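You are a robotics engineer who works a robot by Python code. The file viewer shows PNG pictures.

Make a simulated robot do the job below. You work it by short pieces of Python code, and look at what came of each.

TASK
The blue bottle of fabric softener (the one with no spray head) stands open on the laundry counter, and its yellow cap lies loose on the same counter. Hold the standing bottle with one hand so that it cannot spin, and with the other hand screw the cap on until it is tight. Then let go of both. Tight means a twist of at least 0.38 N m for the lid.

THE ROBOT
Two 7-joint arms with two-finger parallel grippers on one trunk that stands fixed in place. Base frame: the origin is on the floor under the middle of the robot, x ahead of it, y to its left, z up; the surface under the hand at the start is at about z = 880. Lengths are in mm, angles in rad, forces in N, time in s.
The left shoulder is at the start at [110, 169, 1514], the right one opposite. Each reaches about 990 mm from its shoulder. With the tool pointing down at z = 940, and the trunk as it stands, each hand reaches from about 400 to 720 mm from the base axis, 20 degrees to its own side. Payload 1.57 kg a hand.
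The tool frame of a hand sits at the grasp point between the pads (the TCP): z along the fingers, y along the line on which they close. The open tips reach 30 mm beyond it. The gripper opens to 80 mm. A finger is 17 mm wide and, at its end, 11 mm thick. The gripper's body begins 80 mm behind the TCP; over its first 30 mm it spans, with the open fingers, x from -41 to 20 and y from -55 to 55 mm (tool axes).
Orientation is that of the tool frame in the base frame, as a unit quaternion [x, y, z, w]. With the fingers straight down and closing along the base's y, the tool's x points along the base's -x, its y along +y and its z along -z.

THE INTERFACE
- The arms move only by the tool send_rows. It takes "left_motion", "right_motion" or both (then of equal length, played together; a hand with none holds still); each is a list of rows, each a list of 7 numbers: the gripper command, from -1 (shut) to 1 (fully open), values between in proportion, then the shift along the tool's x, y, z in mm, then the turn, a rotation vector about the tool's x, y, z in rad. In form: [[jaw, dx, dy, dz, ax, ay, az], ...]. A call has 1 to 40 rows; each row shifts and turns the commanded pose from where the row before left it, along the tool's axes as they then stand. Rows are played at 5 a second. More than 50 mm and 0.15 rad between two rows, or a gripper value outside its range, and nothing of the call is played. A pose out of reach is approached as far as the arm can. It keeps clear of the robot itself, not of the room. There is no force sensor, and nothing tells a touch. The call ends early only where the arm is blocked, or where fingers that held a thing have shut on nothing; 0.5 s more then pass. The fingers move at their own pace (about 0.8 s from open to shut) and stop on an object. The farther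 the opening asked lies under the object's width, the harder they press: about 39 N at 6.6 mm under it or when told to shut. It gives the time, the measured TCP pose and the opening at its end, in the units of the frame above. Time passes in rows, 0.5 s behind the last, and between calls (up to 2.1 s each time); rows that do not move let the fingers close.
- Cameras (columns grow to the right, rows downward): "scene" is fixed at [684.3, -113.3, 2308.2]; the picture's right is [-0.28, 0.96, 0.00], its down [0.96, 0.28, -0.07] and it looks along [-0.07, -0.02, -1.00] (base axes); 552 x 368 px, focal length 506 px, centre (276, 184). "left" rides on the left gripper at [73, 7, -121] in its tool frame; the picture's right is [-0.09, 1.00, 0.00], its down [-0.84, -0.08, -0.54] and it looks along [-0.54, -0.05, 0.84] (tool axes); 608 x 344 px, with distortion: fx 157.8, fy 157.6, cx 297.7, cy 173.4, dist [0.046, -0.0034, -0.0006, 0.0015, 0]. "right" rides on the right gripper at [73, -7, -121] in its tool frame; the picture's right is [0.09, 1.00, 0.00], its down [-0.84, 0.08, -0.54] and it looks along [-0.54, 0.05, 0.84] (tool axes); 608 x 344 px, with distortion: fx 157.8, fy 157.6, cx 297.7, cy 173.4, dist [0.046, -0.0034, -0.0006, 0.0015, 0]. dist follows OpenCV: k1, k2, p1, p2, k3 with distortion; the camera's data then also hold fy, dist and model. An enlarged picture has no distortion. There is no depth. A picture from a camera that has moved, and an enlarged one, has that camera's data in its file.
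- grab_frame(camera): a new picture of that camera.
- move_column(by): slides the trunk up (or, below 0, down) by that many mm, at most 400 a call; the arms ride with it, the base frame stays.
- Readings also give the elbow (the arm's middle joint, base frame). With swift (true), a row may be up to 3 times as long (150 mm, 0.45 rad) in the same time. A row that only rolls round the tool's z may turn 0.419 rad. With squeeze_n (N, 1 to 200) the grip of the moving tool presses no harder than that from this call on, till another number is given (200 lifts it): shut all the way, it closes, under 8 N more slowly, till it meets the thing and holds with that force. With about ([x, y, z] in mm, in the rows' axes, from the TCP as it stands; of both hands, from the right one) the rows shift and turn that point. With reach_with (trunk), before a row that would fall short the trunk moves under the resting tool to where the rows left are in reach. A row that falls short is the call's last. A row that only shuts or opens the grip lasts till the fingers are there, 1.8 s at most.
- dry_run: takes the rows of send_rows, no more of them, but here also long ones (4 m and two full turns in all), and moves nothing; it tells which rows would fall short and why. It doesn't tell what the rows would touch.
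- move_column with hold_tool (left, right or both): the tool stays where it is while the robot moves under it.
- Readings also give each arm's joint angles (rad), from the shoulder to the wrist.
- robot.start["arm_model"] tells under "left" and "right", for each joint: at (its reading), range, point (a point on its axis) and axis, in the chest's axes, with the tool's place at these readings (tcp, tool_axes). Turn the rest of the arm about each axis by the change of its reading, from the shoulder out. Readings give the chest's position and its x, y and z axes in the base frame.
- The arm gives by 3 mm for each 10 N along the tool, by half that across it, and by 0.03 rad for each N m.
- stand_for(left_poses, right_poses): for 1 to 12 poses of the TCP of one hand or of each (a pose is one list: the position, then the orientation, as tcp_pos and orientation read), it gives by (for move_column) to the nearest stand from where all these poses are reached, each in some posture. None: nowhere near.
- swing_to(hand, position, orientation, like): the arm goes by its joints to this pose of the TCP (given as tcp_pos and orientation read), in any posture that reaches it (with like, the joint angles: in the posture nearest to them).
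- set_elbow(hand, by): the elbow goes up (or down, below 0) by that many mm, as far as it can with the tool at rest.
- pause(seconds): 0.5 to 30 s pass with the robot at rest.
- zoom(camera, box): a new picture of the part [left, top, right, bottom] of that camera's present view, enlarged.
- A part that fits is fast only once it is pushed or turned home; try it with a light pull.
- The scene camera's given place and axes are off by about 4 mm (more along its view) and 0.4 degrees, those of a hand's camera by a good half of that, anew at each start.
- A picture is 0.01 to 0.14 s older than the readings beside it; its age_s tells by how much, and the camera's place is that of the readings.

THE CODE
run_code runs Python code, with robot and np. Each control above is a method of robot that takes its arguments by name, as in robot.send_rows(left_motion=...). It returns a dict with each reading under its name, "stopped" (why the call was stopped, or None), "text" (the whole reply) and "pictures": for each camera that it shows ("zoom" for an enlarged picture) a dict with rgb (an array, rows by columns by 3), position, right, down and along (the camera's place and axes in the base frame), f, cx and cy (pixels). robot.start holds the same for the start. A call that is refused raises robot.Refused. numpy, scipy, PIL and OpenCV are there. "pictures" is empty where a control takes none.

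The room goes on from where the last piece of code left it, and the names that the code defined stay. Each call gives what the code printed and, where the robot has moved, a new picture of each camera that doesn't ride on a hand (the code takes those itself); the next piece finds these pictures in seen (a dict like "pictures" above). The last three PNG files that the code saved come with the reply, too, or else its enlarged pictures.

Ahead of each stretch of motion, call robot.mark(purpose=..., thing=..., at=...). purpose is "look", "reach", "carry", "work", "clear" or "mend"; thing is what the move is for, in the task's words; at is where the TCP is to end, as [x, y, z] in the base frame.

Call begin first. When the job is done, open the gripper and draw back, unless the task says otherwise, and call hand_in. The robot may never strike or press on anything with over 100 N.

Request:
begin()

```text
The code runs in /workdir/runs/start0.
time_s: 0.0
left_tcp_pos: [699.3, 95.1, 1252.8]
left_orientation: [0.0, 1.0, 0.001, 0.0]
left_gripper_width: 80.0
left_joint angles: [0.295, 0.654, -0.271, 0.01, 0.213, -0.648, 0.29]
left_elbow: [507.6, 150.1, 1489.4]
right_tcp_pos: [570.7, -428.3, 1252.3]
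right_orientation: [0.0, 1.0, 0.001, -0.001]
right_gripper_width: 79.9
right_joint angles: [1.464, 0.651, -0.581, 0.094, 0.403, -0.691, -0.129]
right_elbow: [378.8, -404.7, 1471.3]
trunk travel left (down, up): [-828.0, 62.0]
chest position: [4.4, -1.1, 1428.2]
chest axes: [[1.0, 0.0, -0.0032], [0.0, 1.0, 0.0009], [0.0032, -0.0009, 1.0]]
at 0 s; pictures: scene
```

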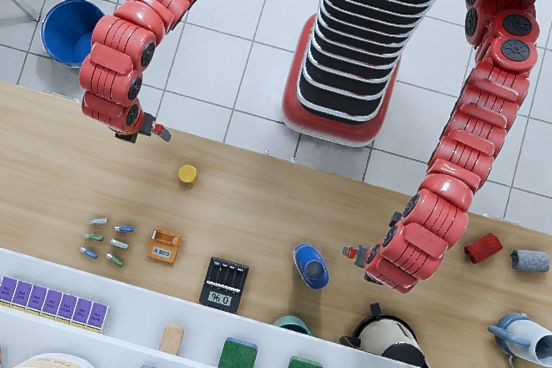

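```python
from PIL import Image
import json
print({k:v for k,v in robot.start.items() if k not in('pictures','text')})
def save(p,name,scale=1):
    im=Image.fromarray(np.asarray(p['rgb']).astype(np.uint8))
    if scale!=1: im=im.resize((int(im.width*scale),int(im.height*scale)),Image.LANCZOS)
    im.save(name)
z1=robot.zoom(camera='scene',box=[270,225,362,305]); 
z2=robot.zoom(camera='scene',box=[150,145,230,205])
for z in (z1,z2):
    p=z['pictures']['zoom']; print({k:v for k,v in p.items() if k!='rgb'},p['rgb'].shape)
save(z1['pictures']['zoom'],'z1.png');save(z2['pictures']['zoom'],'z2.png')
save(robot.start['pictures']['scene'],'sc.png',2)
```

```text
{'stopped': None, 'time_s': 0.0, 'left_tcp_pos': [699.3, 95.1, 1252.8], 'left_orientation': [0.0, 1.0, 0.001, 0.0], 'left_gripper_width': 80.0, 'left_joint angles': [0.295, 0.654, -0.271, 0.01, 0.213, -0.648, 0.29], 'left_elbow': [507.6, 150.1, 1489.4], 'right_tcp_pos': [570.7, -428.3, 1252.3], 'right_orientation': [0.0, 1.0, 0.001, -0.001], 'right_gripper_width': 79.9, 'right_joint angles': [1.464, 0.651, -0.581, 0.094, 0.403, -0.691, -0.129], 'right_elbow': [378.8, -404.7, 1471.3], 'trunk travel left (down, up)': [-828.0, 62.0], 'chest position': [4.4, -1.1, 1428.2], 'chest axes': [[1.0, 0.0, -0.0032], [0.0, 1.0, 0.0009], [0.0032, -0.0009, 1.0]], 'arm_model': {'left': {'at': [0.29531, 0.6552, -0.27035, 0.00977, 0.21363, -0.64787, 0.28955], 'range': [[-2.46091, 2.46091], [-0.41888, 0.64577], [-0.62832, 0.62832], [-0.29671, 0.64577], [-2.86234, 2.86234], [-0.68068, 0.68068], [-3.00197, 3.00197]], 'point': [[105.1, 170.8, 85.7], [192.4, 197.1, -59.5], [296.6, 212.8, -15.7], [504.0, 152.1, 64.0], [555.3, 136.8, 85.3], [690.5, 96.5, 44.2], [690.8, 96.4, -15.8]], 'axis': [[-0.0032, 0.0009, 1.0], [0.8729, -2.8702, 0.0055],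 [-0.7416, -0.222, 1.8441], [-0.8177, -3.8349, -0.7905], [-0.8908, 0.2659, -0.3685], [-0.8574, -2.8749, -0.0018], [-0.0046, 0.0007, 1.0]], 'slides': [False, False, False, False, False, False, False], 'tcp': [691.5, 96.3, -170.8], 'tool_axes': [[-1.0, 0.0002, -0.0046], [0.0002, 1.0, -0.0007], [0.0046, -0.0007, -1.0]]}, 'right': {'at': [1.46363, 0.65118, -0.58032, 0.09495, 0.40247, -0.69063, -0.12863], 'range': [[-2.46091, 2.46091], [-0.41888, 0.64577], [-0.62832, 0.62832], [-0.29671, 0.64577], [-2.86234, 2.86234], [-0.68068, 0.68068], [-3.00197, 3.00197]], 'point': [[105.1, -167.9, 86.1], [115.3, -258.0, -59.9], [157.0, -352.1, -20.1], [371.2, -401.1, 44.5], [421.2, -407.5, 72.4], [561.2, -425.6, 44.2], [561.6, -425.7, -15.8]], 'axis': [[0.0032, -0.0009, -1.0], [-2.9828, -0.321, -0.0093], [0.0859, -0.7448, -1.8542], [-1.2259, -3.5524, 1.3701], [0.8673, -0.1122, 0.485], [-0.3849, -2.9752, -0.0001], [0.0054, -0.0007, -1.0]], 'slides': [False, False, False, False, False, False, False], 'tcp': [562.4, -425.8, -170.8], 'tool_axes': [[-1.0, 0.0001, -0.0054], [0.0001, 1.0, -0.0007], [0.0054, -0.0007, -1.0]]}}}
{'position': array([ 684.3, -113.3, 2308.2]), 'right': array([-0.2767,  0.9609,  0.    ]), 'down': array([ 0.9583,  0.276 , -0.0735]), 'along': array([-0.0707, -0.0203, -0.9973]), 'f': 2325.5, 'cx': 92.0, 'cy': -188.6, 'age_s': 0.103} (368, 552, 3)
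{'position': array([ 684.3, -113.3, 2308.2]), 'right': array([-0.2767,  0.9609,  0.    ]), 'down': array([ 0.9583,  0.276 , -0.0735]), 'along': array([-0.0707, -0.0203, -0.9973]), 'f': 3100.6, 'cx': 803.5, 'cy': 239.2, 'age_s': 0.103} (368, 552, 3)
at 0 s; pictures: z1.png, z2.png, sc.png
```

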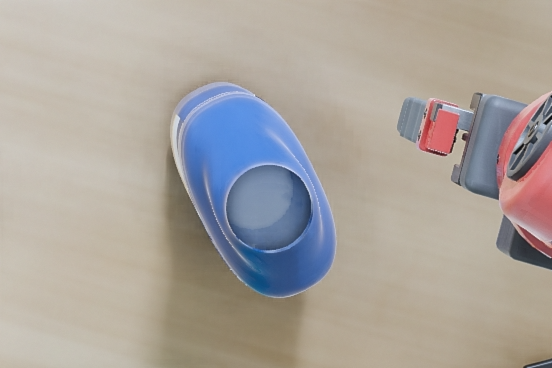

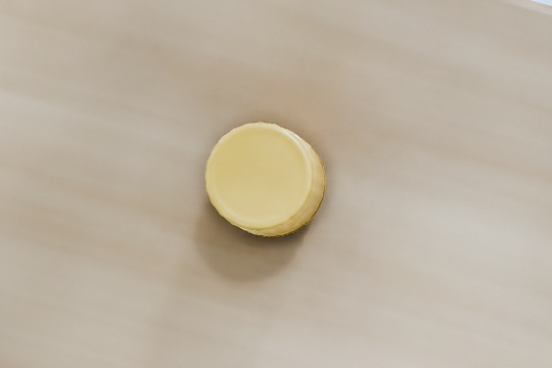

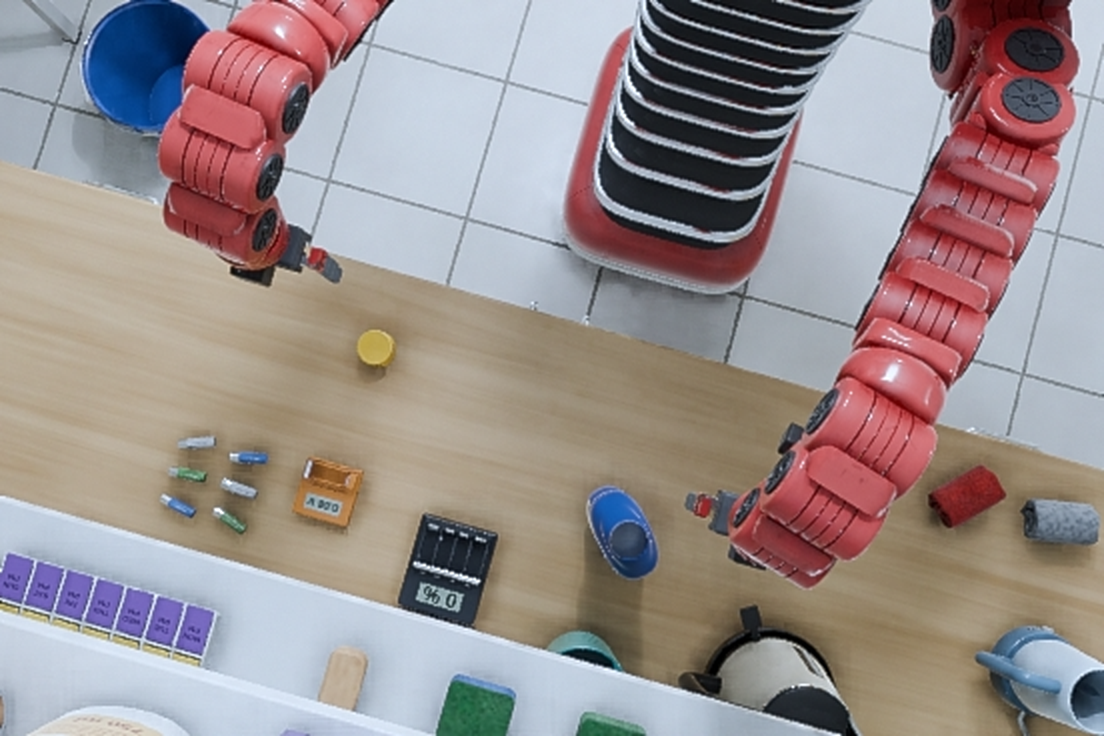

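```python
L0=robot.grab_frame(camera='left');R0=robot.grab_frame(camera='right')
save(L0['pictures']['left'],'l0.png',2);save(R0['pictures']['right'],'r0.png',2)
for p in (L0['pictures']['left'],R0['pictures']['right']): print({k:v for k,v in p.items() if k!='rgb'})
print(L0['text'])
```

```text
{'position': array([ 628.6,  101.4, 1374. ]), 'right': array([0.092 , 0.9957, 0.0016]), 'down': array([ 0.8384, -0.0784,  0.5395]), 'along': array([ 0.5374, -0.0483, -0.842 ]), 'f': 157.8, 'cx': 297.7, 'cy': 173.4, 'fy': 157.6, 'dist': array([ 0.046 , -0.0034, -0.0006,  0.0015,  0.    ]), 'model': 'radial', 'age_s': 0.039}
{'position': array([ 498.2, -435. , 1374. ]), 'right': array([-0.0922,  0.9958,  0.0026]), 'down': array([0.8368, 0.0761, 0.5423]), 'along': array([ 0.5398,  0.0521, -0.8403]), 'f': 157.8, 'cx': 297.7, 'cy': 173.4, 'fy': 157.6, 'dist': array([ 0.046 , -0.0034, -0.0006,  0.0015,  0.    ]), 'model': 'radial', 'age_s': 0.05}
taken
at 0 s; pictures: l0.png, r0.png
```

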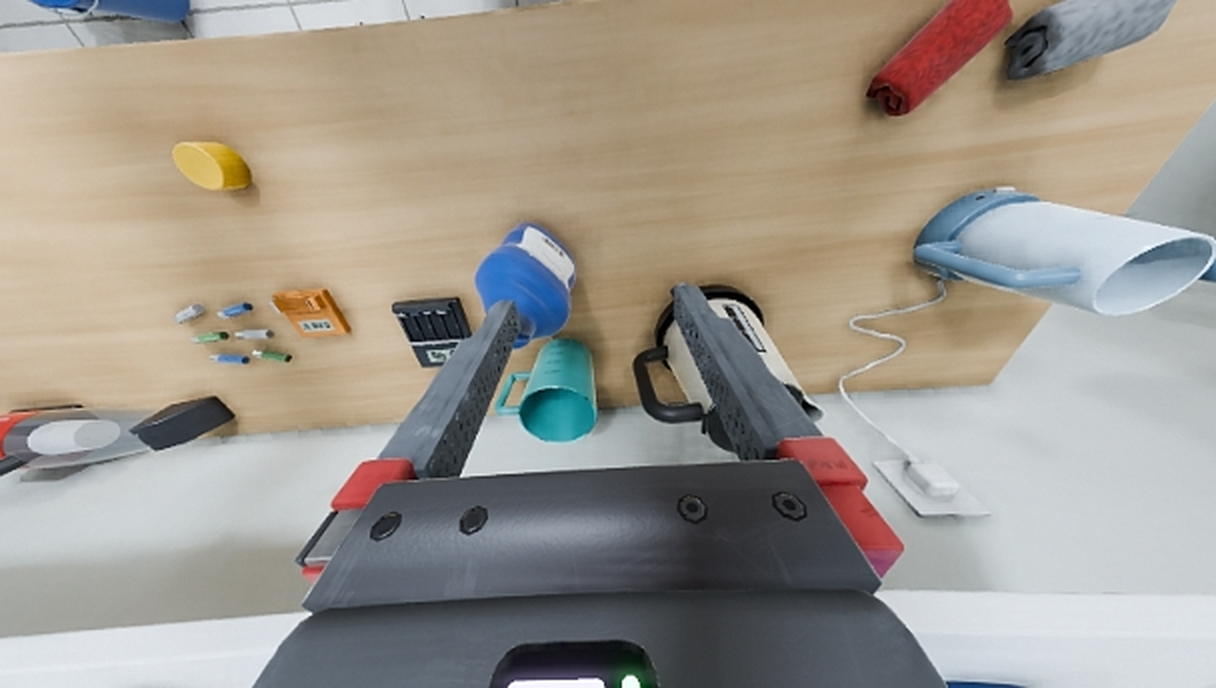

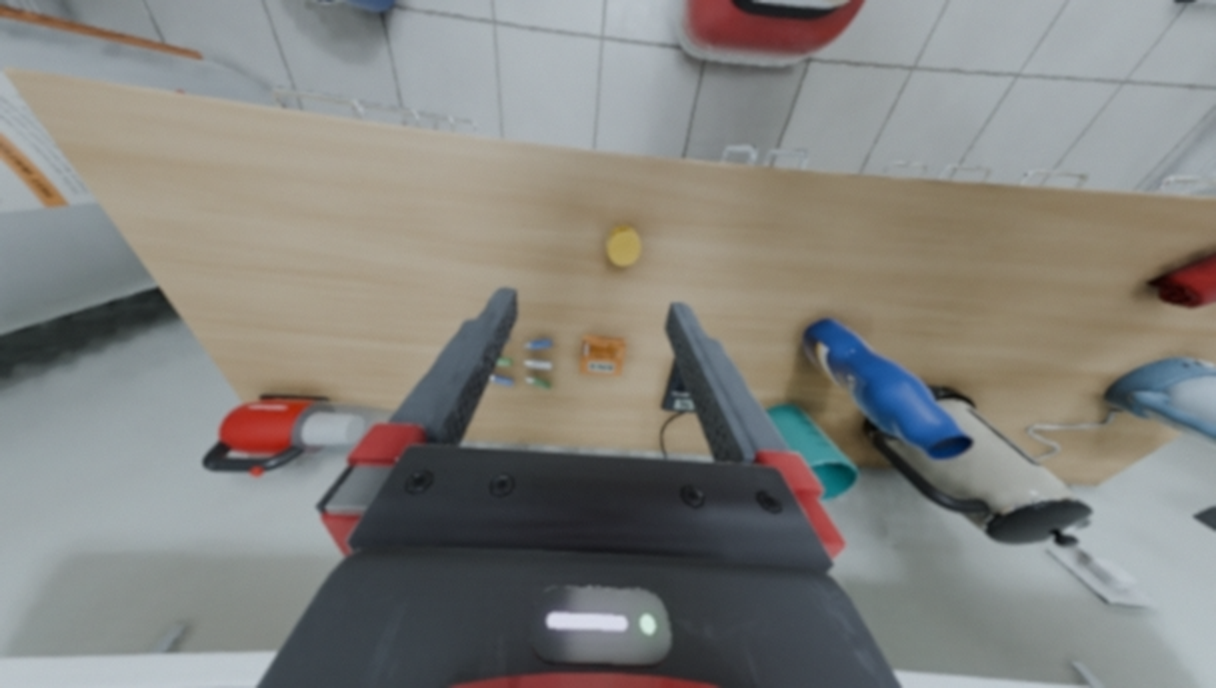

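```python
zl=robot.zoom(camera='left',box=[210,100,320,185])['pictures']['zoom']
zr=robot.zoom(camera='right',box=[385,150,505,240])['pictures']['zoom']
zlc=robot.zoom(camera='left',box=[70,55,145,110])['pictures']['zoom']
zrc=robot.zoom(camera='right',box=[282,103,342,143])['pictures']['zoom']
for p in (zl,zr,zlc,zrc): print({k:v for k,v in p.items() if k!='rgb'},p['rgb'].shape)
save(zl,'a.png',2);save(zr,'b.png',2)
Image.fromarray(np.hstack([zlc['rgb'],zrc['rgb']])).save('c.png')
```

```text
{'position': array([ 628.6,  101.4, 1374. ]), 'right': array([0.092 , 0.9957, 0.0016]), 'down': array([ 0.8384, -0.0784,  0.5395]), 'along': array([ 0.5374, -0.0483, -0.842 ]), 'f': 647.1, 'cx': 436.1, 'cy': 297.8, 'age_s': 0.039} (346, 608, 3)
{'position': array([ 498.2, -435. , 1374. ]), 'right': array([-0.0922,  0.9958,  0.0026]), 'down': array([0.8368, 0.0761, 0.5423]), 'along': array([ 0.5398,  0.0521, -0.8403]), 'f': 617.8, 'cx': -243.1, 'cy': 90.0, 'age_s': 0.05} (346, 608, 3)
{'position': array([ 628.6,  101.4, 1374. ]), 'right': array([0.092 , 0.9957, 0.0016]), 'down': array([ 0.8384, -0.0784,  0.5395]), 'along': array([ 0.5374, -0.0483, -0.842 ]), 'f': 1022.6, 'cx': 1462.9, 'cy': 727.5, 'age_s': 0.039} (346, 608, 3)
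{'position': array([ 498.2, -435. , 1374. ]), 'right': array([-0.0922,  0.9958,  0.0026]), 'down': array([0.8368, 0.0761, 0.5423]), 'along': array([ 0.5398,  0.0521, -0.8403]), 'f': 1378.6, 'cx': 180.2, 'cy': 609.7, 'age_s': 0.05} (346, 608, 3)
at 0 s; pictures: a.png, b.png, c.png
```

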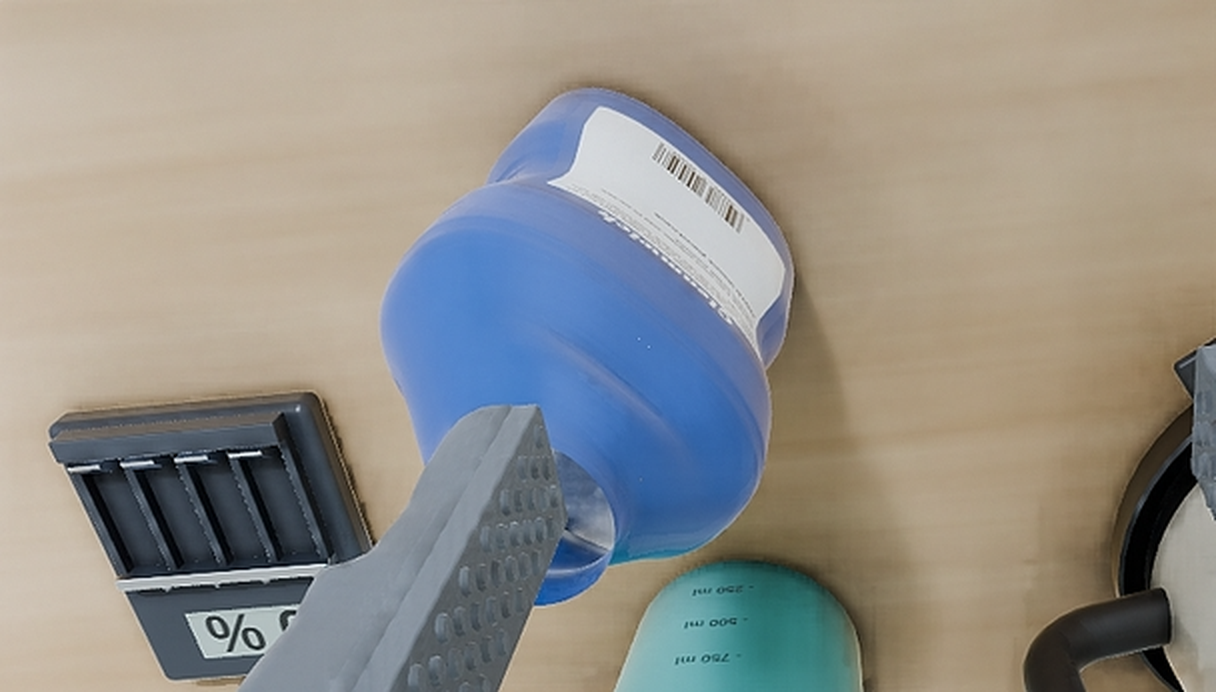

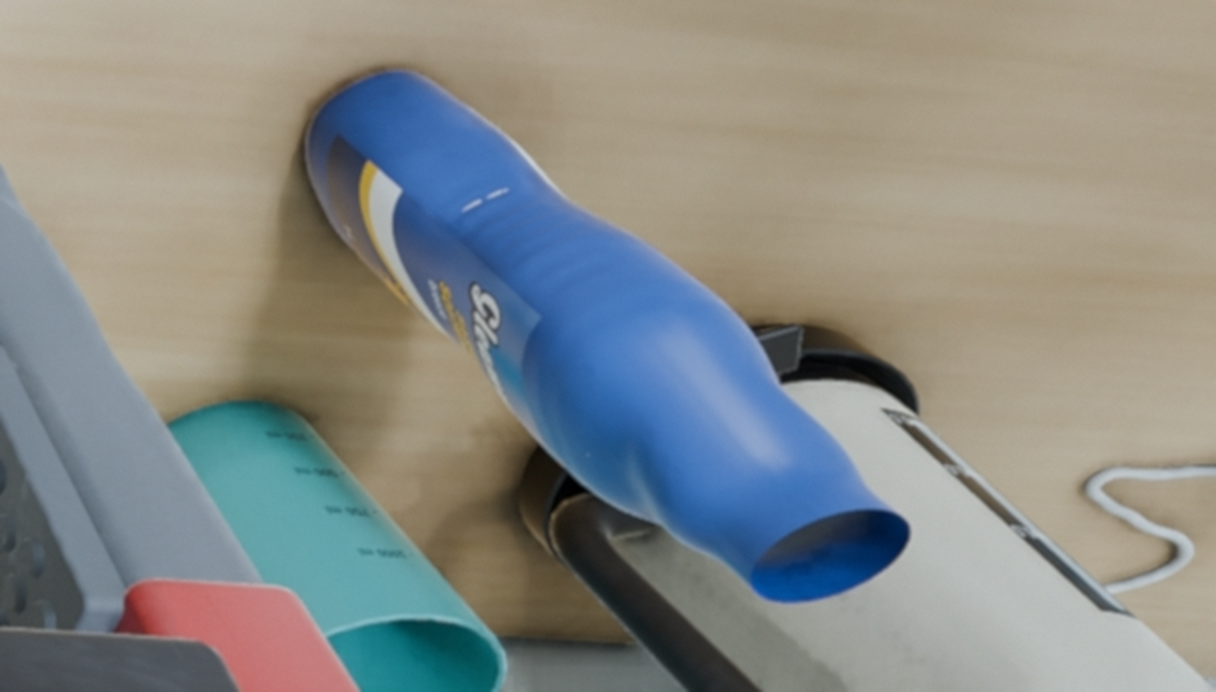

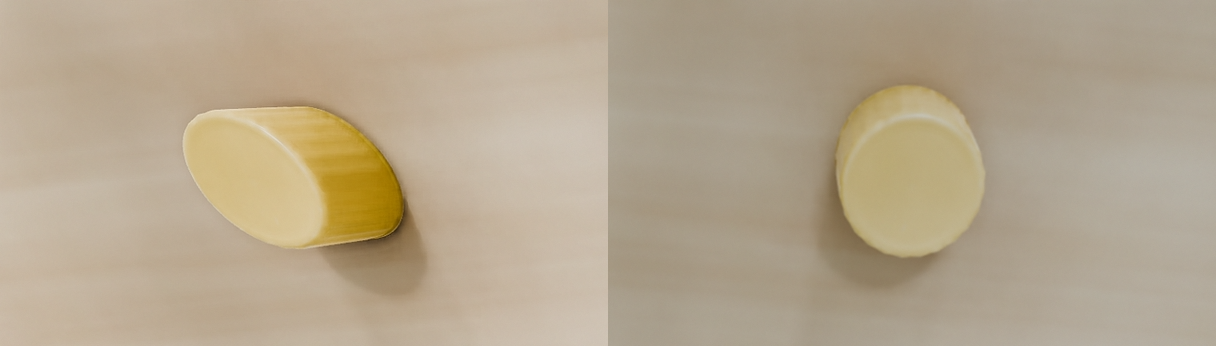

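```python
import cv2
from scipy.spatial.transform import Rotation as Rot
from scipy.optimize import least_squares
def ray(p,u,v):
    if 'dist' in p and p['dist'] is not None:
        K=np.array([[p['f'],0,p['cx']],[0,p.get('fy',p['f']),p['cy']],[0,0,1.]])
        x,y=cv2.undistortPoints(np.array([[[u,v]]],float),K,np.array(p['dist'],float))[0,0]
    else: x,y=(u-p['cx'])/p['f'],(v-p['cy'])/p['f']
    d=x*np.array(p['right'])+y*np.array(p['down'])+np.array(p['along'])
    return np.array(p['position'],float),d/np.linalg.norm(d)
def atz(p,u,v,z):
    o,d=ray(p,u,v); return o+d*(z-o[2])/d[2]
def proj(p,X):
    X=np.atleast_2d(X)-np.array(p['position'])
    c=np.stack([X@np.array(p['right']),X@np.array(p['down']),X@np.array(p['along'])],1)
    if 'dist' in p and p['dist'] is not None:
        K=np.array([[p['f'],0,p['cx']],[0,p.get('fy',p['f']),p['cy']],[0,0,1.]])
        return cv2.projectPoints(c,np.zeros(3),np.zeros(3),K,np.array(p['dist'],float))[0][:,0]
    return np.stack([p['f']*c[:,0]/c[:,2]+p['cx'],p['f']*c[:,1]/c[:,2]+p['cy']],1)
def tri(rs):
    A=np.zeros((3,3));b=np.zeros(3)
    for o,d in rs:
        M=np.eye(3)-np.outer(d,d);A+=M;b+=M@o
    X=np.linalg.solve(A,b)
    return X,[round(float(np.linalg.norm(np.cross(X-o,d))),1) for o,d in rs]
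Z1=z1['pictures']['zoom'];Z2=z2['pictures']['zoom']
print('mouth',tri([ray(Z1,269,207),ray(zr,415,278)]))
print('cap',tri([ray(Z2,259,175),ray(zlc,255,178),ray(zrc,304,187)]))
print('cap',tri([ray(zlc,255,178),ray(zrc,304,187)]))
```

```text
mouth (array([ 768.28641792,    4.96310854, 1113.43438855]), [0.4, 0.4])
cap (array([ 623.17513875, -382.97266615,  911.73460902]), [4.1, 3.8, 2.6])
cap (array([ 621.86678574, -380.38255176,  913.01922389]), [2.3, 2.3])
at 0 s; pictures: none, as the robot has not moved
```

```python
from scipy import ndimage as ndi
def bluemask(p,polys=()):
    im=p['rgb'].astype(int)
    m=(im[...,2]-im[...,0]>8)&(im[...,2]-im[...,1]>12)
    m=m.astype(np.uint8)
    for pl in polys: cv2.fillPoly(m,[np.round(np.array(pl)).astype(np.int32)],1)
    m=cv2.morphologyEx(m,cv2.MORPH_OPEN,np.ones((3,3),np.uint8))
    m=cv2.morphologyEx(m,cv2.MORPH_CLOSE,np.ones((5,5),np.uint8))
    lab,n=ndi.label(m); k=1+np.argmax(ndi.sum(m,lab,range(1,n+1)))
    return ndi.binary_fill_holes(lab==k)
pts_r=np.array([(307,140),(313,185),(335,232),(370,270),(410,305),(445,335),(480,372),(505,405),(540,447),(580,485),(620,512),(660,527),(700,550),(735,572),(755,592),(320,108),(355,80),(395,69),(430,80),(470,108),(520,146),(550,182),(575,205),(620,230),(670,260),(720,298),(755,338),(780,385),(820,425),(850,460),(870,492),(900,513),(910,535),(860,583),(790,603)])/2
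pts_l=np.array([(590,87),(550,104),(515,140),(488,183),(450,205),(410,247),(381,315),(392,375),(412,420),(422,460),(640,103),(700,145),(750,195),(785,240),(794,280),(787,335),(767,370),(772,420),(762,480),(730,527),(680,555),(620,563)])/2
pts_s=np.array([(215,82),(190,92),(173,115),(171,145),(182,182),(200,222),(222,258),(245,285),(280,297),(310,287),(332,265),(337,238),(328,198),(312,162),(290,127),(265,102),(240,87)],float)
fig=[]
for p,pts in ((zr,pts_r),(zl,pts_l),(Z1,pts_s)):
    im=p['rgb'].copy()
    for u,v in pts: cv2.circle(im,(int(u),int(v)),1,(255,0,0),-1)
    fig.append(im)
from scipy.interpolate import PchipInterpolator
zk=np.array([880,890,915,945,970,995,1020,1045,1065,1085,1100,1113.])
def unpack(x):
    n=len(zk); return x[0],x[1],x[2],x[3:3+n],x[3+n:3+2*n],x[3+2*n]
zs=np.linspace(880,1113,118)
def sdist(x,p,pts,off=(0,0)):
    cx,cy,th,a,b,e=unpack(x)
    A=PchipInterpolator(zk,a)(zs);B=PchipInterpolator(zk,b)(zs)
    E=np.interp(zs,[880,1040,1085,1113],[e,e,2,2])
    out=[]
    for u,v in pts:
        o,d=ray(p,u,v); P=o[None]+d[None]*((zs-o[2])/d[2])[:,None]
        dx=P[:,0]-cx-off[0];dy=P[:,1]-cy-off[1]
        s=dx*np.cos(th)+dy*np.sin(th);t=-dx*np.sin(th)+dy*np.cos(th)
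        r=(np.abs(s/A)**E+np.abs(t/B)**E)**(1/E)
        out.append(np.min((r-1)*np.hypot(s,t)/np.maximum(r,1e-6)))
    return np.array(out)
def res(x):
    cx,cy,th,a,b,e=unpack(x)
    return np.concatenate([sdist(x,zr,pts_r),sdist(x,zl,pts_l,x[-2:]),sdist(x,Z1,pts_s),0.06*np.diff(a,2),0.1*np.diff(b,2),[(a[-1]-22),(b[-1]-22),(e-2.3)*1.],x[-2:]*0.4])
x0=np.concatenate([[768,5,0.72],[48,52,54,52,46,48,52,48,36,25,22,22],[27,30,31,30,27,29,31,30,27,23,22,22],[2.3,0,0]])
s=least_squares(res,x0)
cx,cy,th,a,b,e=unpack(s.x);print(cx,cy,np.degrees(th),e,s.x[-2:],np.sqrt(np.mean(s.fun**2)))
for r in zip(zk,a.round(1),b.round(1)):print(r)
bx=s.x.copy()
def drawb(p,x,sc=2):
    cx,cy,th,a,b,e=unpack(x)
    im=cv2.resize(p['rgb'],None,fx=sc,fy=sc,interpolation=cv2.INTER_CUBIC)
    t=np.linspace(0,2*np.pi,90)
    for z,A,B in zip(zk,a,b):
        E=np.interp(z,[880,1040,1085,1113],[e,e,2,2])
        s_=A*np.sign(np.cos(t))*np.abs(np.cos(t))**(2/E);t_=B*np.sign(np.sin(t))*np.abs(np.sin(t))**(2/E)
        P=np.stack([cx+s_*np.cos(th)-t_*np.sin(th),cy+s_*np.sin(th)+t_*np.cos(th),0*t+z],1)
        cv2.polylines(im,[np.round(proj(p,P)*sc).astype(np.int32)],True,(255,60,0),1)
    return im
Image.fromarray(drawb(zr,bx)).save('a.png');Image.fromarray(drawb(zl,bx)).save('b.png');Image.fromarray(drawb(Z1,bx)).save('c.png')
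```

```text
768.821517743141 4.8628426718744455 42.46543535725443 2.5558252276463285 [-2.56720849  3.48273757] 0.5558271977915776
(np.float64(880.0), np.float64(53.9), np.float64(29.7))
(np.float64(890.0), np.float64(56.5), np.float64(34.0))
(np.float64(915.0), np.float64(56.6), np.float64(34.2))
(np.float64(945.0), np.float64(55.0), np.float64(32.5))
(np.float64(970.0), np.float64(50.2), np.float64(29.5))
(np.float64(995.0), np.float64(52.2), np.float64(32.0))
(np.float64(1020.0), np.float64(56.4), np.float64(34.2))
(np.float64(1045.0), np.float64(56.0), np.float64(33.5))
(np.float64(1065.0), np.float64(49.2), np.float64(27.3))
(np.float64(1085.0), np.float64(34.2), np.float64(25.9))
(np.float64(1100.0), np.float64(27.6), np.float64(21.6))
(np.float64(1113.0), np.float64(22.1), np.float64(22.2))
at 0 s; pictures: a.png, b.png, c.png
```

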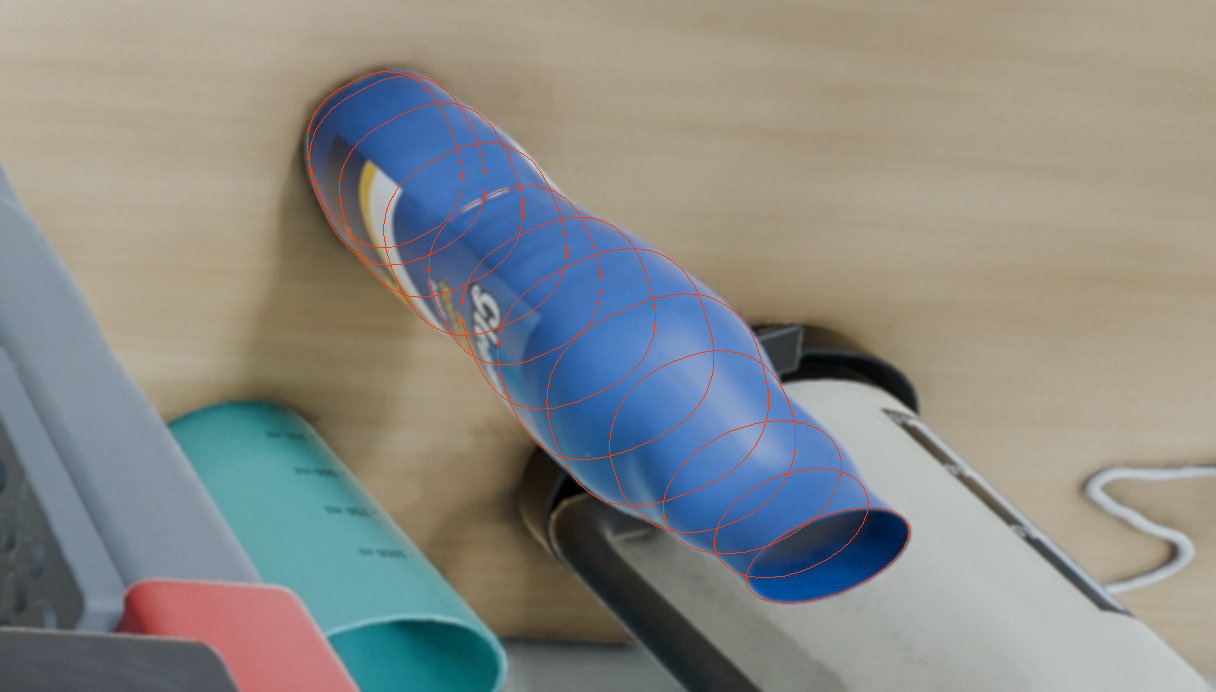

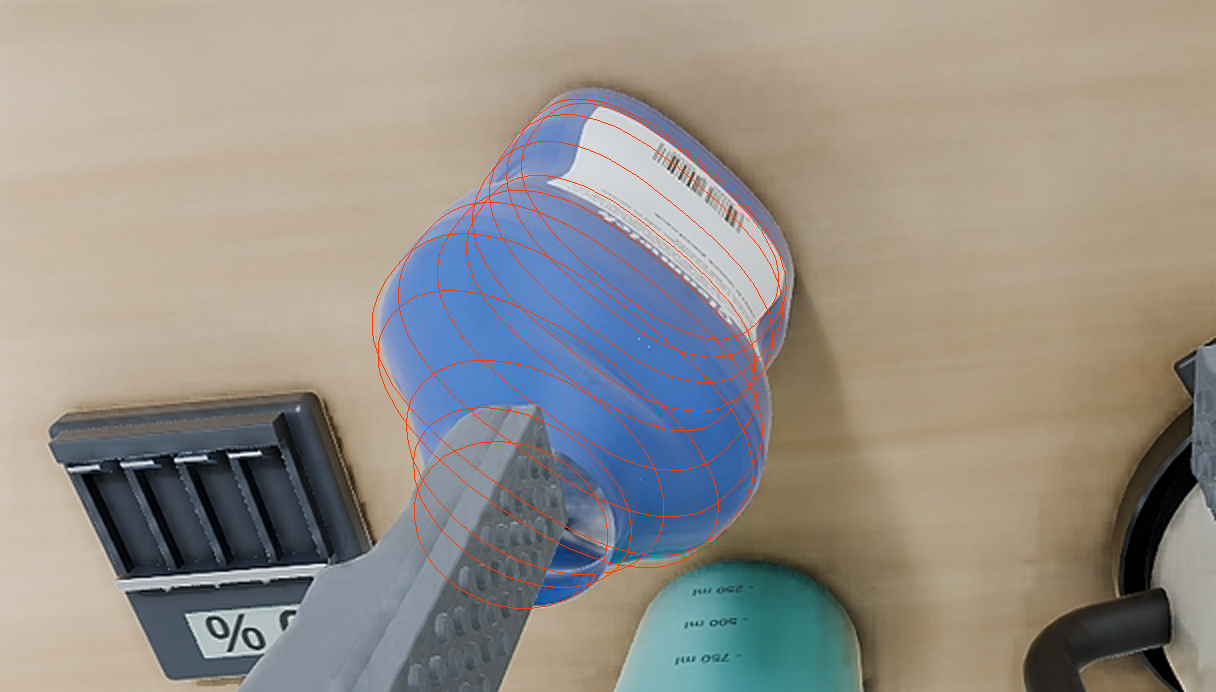

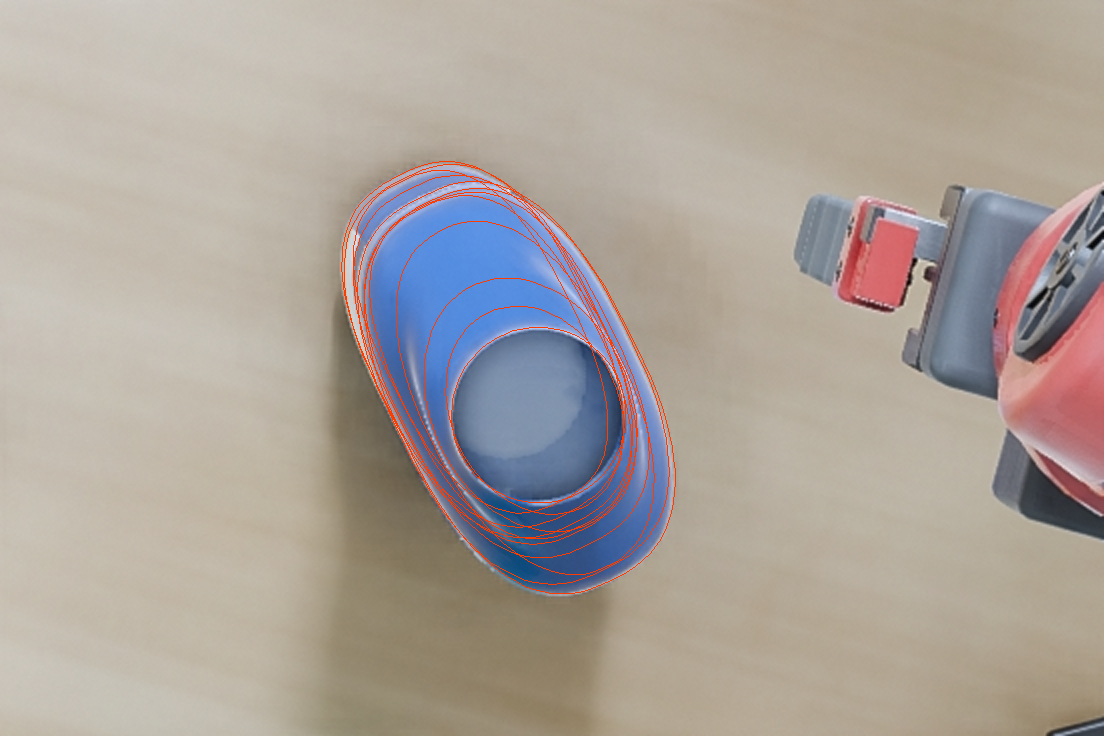

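```python
from scipy.spatial.transform import Slerp
np.set_printoptions(precision=3,suppress=True,linewidth=160)
def side(az,pitch,up=True):
    az=np.radians(az);ph=np.radians(pitch)
    z=np.array([np.cos(az)*np.cos(ph),np.sin(az)*np.cos(ph),-np.sin(ph)])
    y=np.array([np.sin(az),-np.cos(az),0])*(1 if up else -1)
    return Rot.from_matrix(np.stack([np.cross(y,z),y,z],1))
def down(yaw): return Rot.from_euler('z',yaw,degrees=True)*Rot.from_quat([0,1,0,0])
def rows_from(poses,jaws):
    out=[]
    for i in range(1,len(poses)):
        (p0,r0),(p1,r1)=poses[i-1],poses[i]
        j=jaws[i-1] if hasattr(jaws,'__len__') else jaws
        out.append([float(j)]+r0.inv().apply(np.array(p1)-np.array(p0)).tolist()+(r0.inv()*r1).as_rotvec().tolist())
    return out
def pose(r,h): return np.array(r[h+'_tcp_pos'],float),Rot.from_quat(r[h+'_orientation'])
def lin(a,b,n):
    sl=Slerp([0,1],Rot.concatenate([a[1],b[1]]))
    return [(np.array(a[0])+(np.array(b[0])-np.array(a[0]))*t,sl(t)) for t in np.linspace(0,1,n+1)]
S=robot.start
PL=pose(S,'left');PR=pose(S,'right')
B=np.array([767,7,1030.])
for up in (True,False):
  for pitch in (0,12):
    R=side(42.5,pitch,up); pre=B-115*side(42.5,0).apply([0,0,1])
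    path=lin(PL,(pre,R),20)+lin((pre,R),(B,R),5)[1:]
    d=robot.dry_run(left_motion=rows_from(path,1))
    print(up,pitch,d['text'])
    print(robot.stand_for(left_poses=[list(B)+list(R.as_quat())],right_poses=[[622,-381,900]+list(down(0).as_quat()),[768,5,1130]+list(down(0).as_quat())])['text'])
path=lin(PR,([622,-381,905],down(60)),10)
path+=lin(path[-1],([700,-300,1170],down(60)),8)[1:]
path+=lin(path[-1],([768,5,1170],down(90)),8)[1:]
path+=lin(path[-1],([768,5,1120],down(90)),2)[1:]
d=robot.dry_run(right_motion=rows_from(path,1));print(d)
```

```text
True 0 left hand would fall short: row 3, 4, 5, 6, 7, 8, 9, 10, 11, 12, 13, 14, 15, 16, 17, 18, 19, 20 (row 3: joint 6 at its end (1 is at the shoulder); short by 11.0 mm and 0.105 rad; the last pose is in reach with the trunk moved by -150.0 mm; with reach_with the robot looks for a place from which the rows are in reach)
by: None
True 12 left hand would fall short: row 3, 4, 5, 6, 7, 8, 9, 10, 11, 12, 13, 14, 15, 16, 17, 18, 19, 20 (row 3: joint 6 at its end (1 is at the shoulder); short by 11.0 mm and 0.105 rad; the last pose is in reach with the trunk moved by -100.0 mm; with reach_with the robot looks for a place from which the rows are in reach)
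by: None
False 0 left hand would fall short: row 19, 20, 21, 22, 23, 24, 25 (row 19: the arm can't take that pose from this posture; short by 12.0 mm and 0.07 rad; the last pose is in reach with the trunk moved by -150.0 mm; with reach_with the robot looks for a place from which the rows are in reach)
by: None
False 12 left hand would fall short: row 20, 22, 23, 24, 25 (row 20: the arm can't take that pose from this posture; short by 14.0 mm and 0.07 rad; the last pose is in reach with the trunk moved by -100.0 mm; with reach_with the robot looks for a place from which the rows are in reach)
by: None
{'stopped': None, 'text': "right hand would fall short: row 22, 23, 24, 25, 26 (row 22: the arm can't take that pose from this posture; short by 10.0 mm and 0.017 rad; no clear posture reaches the last pose from here; it does with the tool turned by [0.367, -0.367, 0.0] rad about the base axes; with reach_with the robot looks for a place from which the rows are in reach)", 'right hand would fall short': "row 22, 23, 24, 25, 26 (row 22: the arm can't take that pose from this posture; short by 10.0 mm and 0.017 rad; no clear posture reaches the last pose from here; it does with the tool turned by [0.367, -0.367, 0.0] rad about the base axes; with reach_with the robot looks for a place from which the rows are in reach)", 'pictures': {}}
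at 0 s; pictures: scene
```

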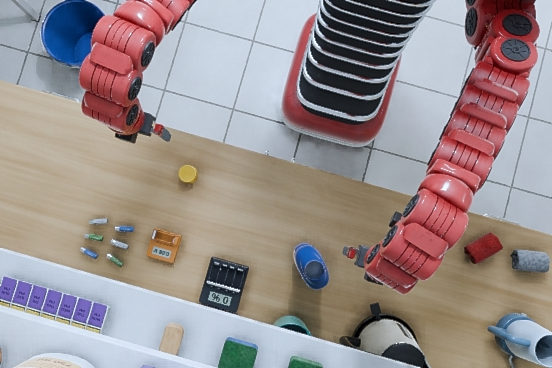

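```python
def P7(p,R): return [float(v) for v in list(p)+list(R.as_quat())]
for name,kw in dict(
  Lup=dict(left_poses=[P7(B,side(42.5,0))]),
  Ldn=dict(left_poses=[P7(B,side(42.5,0,False))]),
  Rcap=dict(right_poses=[P7([622,-381,905],down(0))]),
  Rbot=dict(right_poses=[P7([768,5,1125],down(0))]),
  Rbot2=dict(right_poses=[P7([768,-343,1125],down(0))]),
  Rbot3=dict(right_poses=[P7([810,-343,1125],down(0))]),
  Rbot4=dict(right_poses=[P7([850,-343,1125],down(0))]),
  Lbot=dict(left_poses=[P7([768,5,1125],down(0))]),
  Lcap=dict(left_poses=[P7([622,-381,905],down(0))]),
  Rside=dict(right_poses=[P7(B,side(42.5,0))]),
  ).items():
    try: print(name,robot.stand_for(**kw)['text'])
    except Exception as ex: print(name,'ERR',ex)
AM=S['arm_model'];CH=np.array(S['chest position']);CA=np.array(S['chest axes']).T
def fk(h,q,dz=0):
    m=AM[h];R=np.eye(3);t=np.zeros(3);pts=[]
    for i in range(7):
        p=np.array(m['point'][i]);pts.append(R@p+t)
        Ri=Rot.from_rotvec(np.array(m['axis'][i])*(q[i]-m['at'][i])).as_matrix()
        t=t+R@(p-Ri@p);R=R@Ri
    pts.append(R@np.array(m['tcp'])+t)
    W=(CA@np.array(pts).T).T+CH+[0,0,dz]
    return W,Rot.from_matrix(CA@R@np.array(m['tool_axes']).T)
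def ik(h,p,R,q0,dz=0,w=2.):
    lo,hi=np.array(AM[h]['range']).T
    q0=np.clip(q0,lo+1e-4,hi-1e-4)
    def f(q):
        W,Rr=fk(h,q,dz);return np.concatenate([W[-1]-p,300*(Rr*R.inv()).as_rotvec(),w*(q-q0)*[1,3,2,4,1,3,1]])
    s=least_squares(f,q0,bounds=(lo,hi));return s.x,np.linalg.norm(s.fun[:3]),np.linalg.norm(s.fun[3:6])/300
for h in('left','right'): print(fk(h,S[h+'_joint angles'])[0])
```

```text
Lup by: -300.0
Ldn by: -300.0
Rcap by: -200.0
Rbot by: None
Rbot2 by: None
Rbot3 by: None
Rbot4 by: None
Lbot by: None
Lcap by: None
Rside by: -200.0
[[ 109.774  169.623 1513.717]
 [ 196.618  196.027 1368.262]
 [ 301.112  211.7   1411.366]
 [ 508.957  150.659 1489.637]
 [ 560.356  135.269 1510.632]
 [ 695.26    94.8   1468.728]
 [ 695.193   94.749 1408.727]
 [ 694.945   94.775 1253.725]]
[[ 109.776 -169.077 1513.813]
 [ 119.475 -259.05  1367.699]
 [ 161.27  -353.222 1407.228]
 [ 375.756 -402.12  1470.954]
 [ 425.952 -408.611 1498.48 ]
 [ 565.746 -426.646 1469.235]
 [ 565.655 -426.558 1409.234]
 [ 565.187 -426.17  1254.232]]
at 0 s; pictures: scene
```

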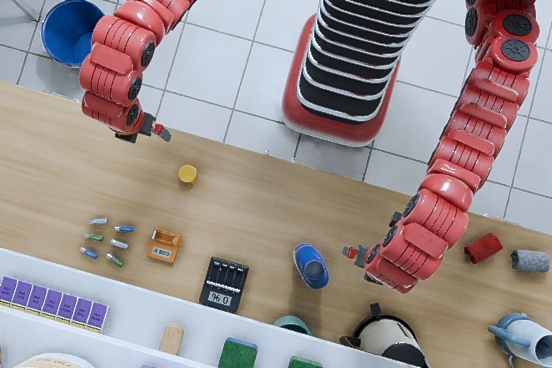

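```python
for h in ('right','left'):
  for y in (5,-20,-60,-170):
    out=[]
    for x in (660,680,700,710,720,730,740,750,760):
        r=robot.stand_for(**{h+'_poses':[P7([x,y,1125],down(0))]}); out.append((x,r['by']))
    print(h,y,out)
```

```text
right 5 [(660, 0.0), (680, -100.0), (700, None), (710, None), (720, None), (730, None), (740, None), (750, None), (760, None)]
right -20 [(660, 0.0), (680, 0.0), (700, -100.0), (710, 0.0), (720, None), (730, None), (740, None), (750, None), (760, None)]
right -60 [(660, 0.0), (680, 0.0), (700, -100.0), (710, -100.0), (720, 0.0), (730, None), (740, None), (750, None), (760, None)]
right -170 [(660, 0.0), (680, 0.0), (700, 0.0), (710, -100.0), (720, -100.0), (730, 0.0), (740, None), (750, None), (760, None)]
left 5 [(660, 0.0), (680, 0.0), (700, -100.0), (710, 0.0), (720, None), (730, None), (740, None), (750, None), (760, None)]
left -20 [(660, 0.0), (680, -100.0), (700, 0.0), (710, None), (720, None), (730, None), (740, None), (750, None), (760, None)]
left -60 [(660, 0.0), (680, 0.0), (700, None), (710, None), (720, None), (730, None), (740, None), (750, None), (760, None)]
left -170 [(660, None), (680, None), (700, None), (710, None), (720, None), (730, None), (740, None), (750, None), (760, None)]
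at 0 s; pictures: scene
```

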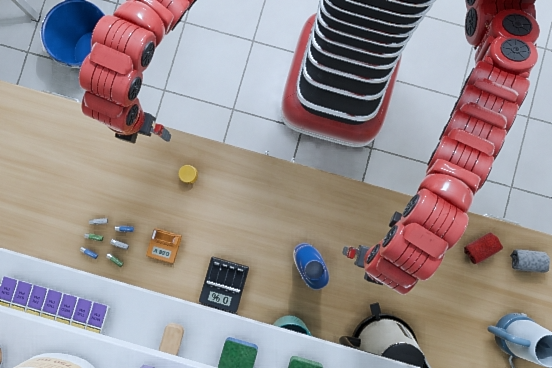

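```python
def swingtwist(R0,R1,t,long=False,tr=None):
    z0=R0.apply([0,0,1]);z1=R1.apply([0,0,1])
    ax=np.cross(z0,z1);n=np.linalg.norm(ax);ang=np.arctan2(n,z0@z1);ax=ax/max(n,1e-9)
    Sw=Rot.from_rotvec(ax*ang);tw=((Sw*R0).inv()*R1).as_rotvec()[2]
    if long: tw-=2*np.pi*np.sign(tw)
    return Rot.from_rotvec(ax*ang*t)*R0*Rot.from_rotvec([0,0,tw*(t if tr is None else tr)])
def bez(P,t):
    P=[np.array(p,float) for p in P]
    while len(P)>1: P=[(1-t)*a+t*b for a,b in zip(P[:-1],P[1:])]
    return P[0]
u=side(42.5,0).apply([0,0,1])
for long in (False,True):
    q=np.array(S['left_joint angles']);R=side(42.5,20)
    for t in np.linspace(0,1,21):
        q,e1,e2=ik('left',bez([PL[0]-[0,0,100],[650,0,1150],B-115*u+[0,0,20]],t),swingtwist(PL[1],R,t,long),q,-100)
    print(long,q,e1,e2)
for dz in (60,80,100,130):
  for pitch in (15,20,25):
    o=np.array([0,0,dz]);R=side(42.5,pitch);pre=B-115*u+o+[0,0,20]
    path=[(bez([PL[0],[650,0,1250],pre],t),swingtwist(PL[1],R,t)) for t in np.linspace(0,1,21)]
    path+=lin(path[-1],(B+o,R),6)[1:]
    print(dz,pitch,robot.dry_run(left_motion=rows_from(path,1))['text'][:260])
```

```text
False [-0.301  0.473 -0.402 -0.079 -1.239 -0.567 -1.063] 0.010596894868715772 2.5130474078056022e-05
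True [-0.495  0.276 -0.354  0.548 -1.433 -0.515  3.002] 117.66087749009446 0.4140742631221751
60 15 left hand would fall short: row 7, 8, 9, 20, 24, 25, 26 (row 7: joint 3, 6 at its end (1 is at the shoulder); short by 6.0 mm and 0.087 rad; the last pose is in reach with the trunk moved by -50.0 mm; with reach_with the robot looks for a place from which the 
60 20 left hand would fall short: row 8, 9, 20, 24, 25, 26 (row 8: joint 3, 6 at its end (1 is at the shoulder); short by 9.0 mm and 0.105 rad; another posture of the arm reaches the last pose; with reach_with the robot looks for a place from which the rows are in r
60 25 left hand would fall short: row 8, 9, 10, 25 (row 8: joint 3, 6 at its end (1 is at the shoulder); short by 5.0 mm and 0.052 rad; another posture of the arm reaches the last pose; with reach_with the robot looks for a place from which the rows are in reach)
80 15 left hand would fall short: row 7, 8, 9, 20, 25 (row 7: joint 3, 6 at its end (1 is at the shoulder); short by 5.0 mm and 0.07 rad; another posture of the arm reaches the last pose; with reach_with the robot looks for a place from which the rows are in reach)
80 20 left hand would fall short: row 8, 9, 24, 26 (row 8: joint 3, 6 at its end (1 is at the shoulder); short by 8.0 mm and 0.105 rad; another posture of the arm reaches the last pose; with reach_with the robot looks for a place from which the rows are in reach)
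80 25 left hand would fall short: row 8, 9, 10, 26 (row 8: joint 3, 6 at its end (1 is at the shoulder); short by 5.0 mm and 0.052 rad; another posture of the arm reaches the last pose; with reach_with the robot looks for a place from which the rows are in reach)
100 15 left hand would fall short: row 7, 8, 9, 20, 25 (row 7: joint 3, 6 at its end (1 is at the shoulder); short by 5.0 mm and 0.07 rad; another posture of the arm reaches the last pose; with reach_with the robot looks for a place from which the rows are in reach)
100 20 left hand would fall short: row 8, 9, 26 (row 8: joint 3, 6 at its end (1 is at the shoulder); short by 10.0 mm and 0.122 rad; another posture of the arm reaches the last pose; with reach_with the robot looks for a place from which the rows are in reach)
100 25 left hand would fall short: row 8, 9, 10 (row 8: joint 3, 6 at its end (1 is at the shoulder); short by 3.0 mm and 0.052 rad; another posture of the arm reaches the last pose; with reach_with the robot looks for a place from which the rows are in reach)
130 15 left hand would fall short: row 7, 8, 9, 26 (row 7: joint 3, 6 at its end (1 is at the shoulder); short by 4.0 mm and 0.052 rad; another posture of the arm reaches the last pose; with reach_with the robot looks for a place from which the rows are in reach)
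130 20 left hand would fall short: row 8, 9 (row 8: joint 3, 6 at its end (1 is at the shoulder); short by 9.0 mm and 0.122 rad; another posture of the arm reaches the last pose; with reach_with the robot looks for a place from which the rows are in reach)
130 25 left hand would fall short: row 9, 10 (row 9: joint 3, 6 at its end (1 is at the shoulder); short by 7.0 mm and 0.105 rad; another posture of the arm reaches the last pose; with reach_with the robot looks for a place from which the rows are in reach)
at 0 s; pictures: scene
```

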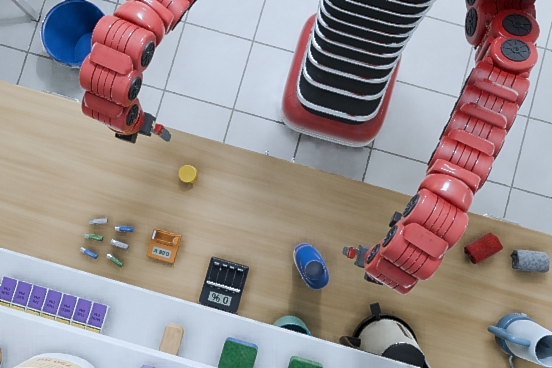

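```python
def pad(path,n): return path+[path[-1]]*(n+1-len(path))
def test(dz,pitch,Wxy,az2,hz=1160,via=(670,0,1190),yaw=0):
    o=np.array([0,0,dz]);R=side(42.5,pitch);pre=B-110*u+o+[0,0,30]
    L=[(bez([PL[0],via,pre],t),swingtwist(PL[1],R,t)) for t in np.linspace(0,1,13)]
    L+=lin(L[-1],(B+o,R),3)[1:]
    L+=lin(L[-1],(np.array([*Wxy,B[2]])+o,side(az2,pitch)),3)[1:]
    Rp=pad(lin(PR,(np.array([622,-381,910])+o,down(yaw)),8),12)
    Rp+=lin(Rp[-1],(np.array([640,-330,hz])+o,down(yaw)),6)[1:]
    Rp+=lin(Rp[-1],(np.array([*Wxy,hz])+o,down(yaw)),8)[1:]
    Rp+=lin(Rp[-1],(np.array([*Wxy,1120])+o,down(yaw)),2)[1:]
    L=pad(L,len(Rp)-1)
    d=robot.dry_run(left_motion=rows_from(L,1),right_motion=rows_from(Rp,1))
    return d['text'].replace('; with reach_with the robot looks for a place from which the rows are in reach','')
for dz,pitch in ((100,25),(120,22),(140,20)):
  for Wxy,az2 in (((687,-67),42.5),((687,-67),15),((665,-20),15)):
    print(dz,pitch,Wxy,az2,'\n  ',test(dz,pitch,Wxy,az2))
```

```text
100 25 (687, -67) 42.5 
   every row is in reach
100 25 (687, -67) 15 
   every row is in reach
100 25 (665, -20) 15 
   every row is in reach
120 22 (687, -67) 42.5 
   right hand would fall short: row 18, 19, 20, 21, 22, 23, 24, 25 (row 18: joint 2, 6 at its end (1 is at the shoulder); short by 17.0 mm and 0.0 rad; another posture of the arm reaches the last pose)
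120 22 (687, -67) 15 
   right hand would fall short: row 18, 19, 20, 21, 22, 23, 24, 25 (row 18: joint 2, 6 at its end (1 is at the shoulder); short by 16.0 mm and 0.0 rad; another posture of the arm reaches the last pose)
120 22 (665, -20) 15 
   right hand would fall short: row 18, 19, 20, 21, 22, 23, 24, 25, 26 (row 18: joint 2, 6 at its end (1 is at the shoulder); short by 16.0 mm and 0.0 rad; another posture of the arm reaches the last pose)
140 20 (687, -67) 42.5 
   right hand would fall short: row 18, 19, 20, 21, 22, 23, 24, 25, 26, 27 (row 18: joint 2, 6 at its end (1 is at the shoulder); short by 38.0 mm and 0.0 rad; another posture of the arm reaches the last pose)
140 20 (687, -67) 15 
   right hand would fall short: row 18, 19, 20, 21, 22, 23, 24, 25, 26, 27 (row 18: joint 2, 6 at its end (1 is at the shoulder); short by 37.0 mm and 0.0 rad; another posture of the arm reaches the last pose)
140 20 (665, -20) 15 
   right hand would fall short: row 18, 19, 20, 21, 22, 23, 24, 25, 26, 27 (row 18: joint 2, 6 at its end (1 is at the shoulder); short by 37.0 mm and 0.0 rad; another posture of the arm reaches the last pose)
at 0 s; pictures: scene
```

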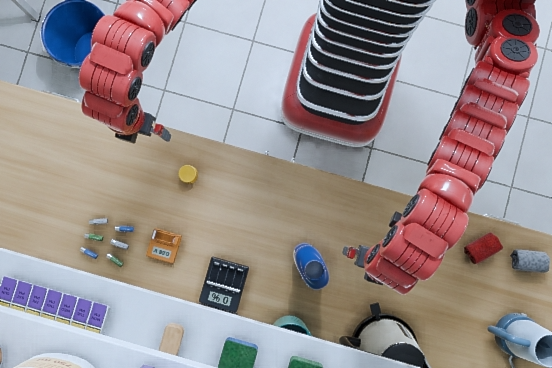

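```python
def box(x,y,z,n=4): return np.array(np.meshgrid(np.linspace(*x,n),np.linspace(*y,n),np.linspace(*z,n+2))).reshape(3,-1).T
def gpts(w=80):
    return np.vstack([box((-9,9),(w/2,w/2+12),(-80,30)),box((-9,9),(-w/2-12,-w/2),(-80,30)),box((-41,20),(-62,62),(-110,-80),6),box((-45,45),(-55,55),(-160,-110)),box((50,98),(-25,30),(-150,-110))])
def bottle_pts(c,th):
    _,_,_,a,b,e=unpack(bx);zz=np.linspace(880,1113,60);t=np.linspace(0,2*np.pi,80);out=[]
    for z,A,Bq in zip(zz,PchipInterpolator(zk,a)(zz),PchipInterpolator(zk,b)(zz)):
        s_=A*np.sign(np.cos(t))*np.abs(np.cos(t))**(2/e);t_=Bq*np.sign(np.sin(t))*np.abs(np.sin(t))**(2/e)
        out.append(np.stack([c[0]+s_*np.cos(th)-t_*np.sin(th),c[1]+s_*np.sin(th)+t_*np.cos(th),0*t+z],1))
    return np.vstack(out)
from scipy.spatial import cKDTree
BT=cKDTree(bottle_pts((767,7),np.radians(42.5)))
def clr(path): return np.array([BT.query(R.apply(gpts())+p)[0].min() for p,R in path]).round(0)
C=np.array([767,7,1033.])
for dz,pitch in ((80,26),(90,26),(95,25),(85,28)):
    o=np.array([0,0,dz]);R=side(42.5,pitch);zt=R.apply([0,0,1]);G=C-8*zt;pre=G-105*zt
    L=[(bez([PL[0]-o,[665,10,1095],pre-[10,10,0],pre],t),swingtwist(PL[1],R,t)) for t in np.linspace(0,1,21)]
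    L+=lin(L[-1],(G,R),5)[1:]
    R2=side(18,pitch)
    print(clr(L))
    L+=lin(L[-1],(np.array([672,-25,1033])-8*R2.apply([0,0,1]),R2),5)[1:]
    print(dz,pitch,robot.dry_run(left_motion=rows_from(L,1))['text'])
```

```text
[55. 52. 55. 56. 56. 55. 43. 30. 18.  7.  2.  5.  8. 13. 20. 24. 28. 32. 36. 38. 38. 22. 12.  7.  6.  6.]
80 26 left hand would fall short: row 28, 29, 30 (row 28: joint 2, 3 at its end (1 is at the shoulder); short by 9.0 mm and 0.035 rad; another posture of the arm reaches the last pose; with reach_with the robot looks for a place from which the rows are in reach)
[50. 50. 53. 54. 54. 54. 42. 30. 18.  7.  3.  5.  7. 13. 19. 24. 28. 32. 36. 38. 38. 22. 12.  7.  6.  6.]
90 26 left hand would fall short: row 28, 29, 30 (row 28: joint 2, 3 at its end (1 is at the shoulder); short by 13.0 mm and 0.052 rad; another posture of the arm reaches the last pose; with reach_with the robot looks for a place from which the rows are in reach)
[48. 49. 52. 53. 53. 53. 41. 29. 17.  7.  2.  5.  8. 13. 19. 24. 28. 33. 36. 38. 37. 22. 12.  7.  6.  6.]
95 25 left hand would fall short: row 28, 29, 30 (row 28: joint 2, 3 at its end (1 is at the shoulder); short by 15.0 mm and 0.052 rad; another posture of the arm reaches the last pose; with reach_with the robot looks for a place from which the rows are in reach)
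[52. 51. 54. 55. 55. 55. 42. 30. 18.  7.  2.  4.  7. 12. 19. 24. 28. 32. 36. 38. 38. 22. 12.  7.  6.  6.]
85 28 left hand would fall short: row 28, 29, 30 (row 28: joint 2, 3 at its end (1 is at the shoulder); short by 14.0 mm and 0.052 rad; another posture of the arm reaches the last pose; with reach_with the robot looks for a place from which the rows are in reach)
at 0 s; pictures: scene
```

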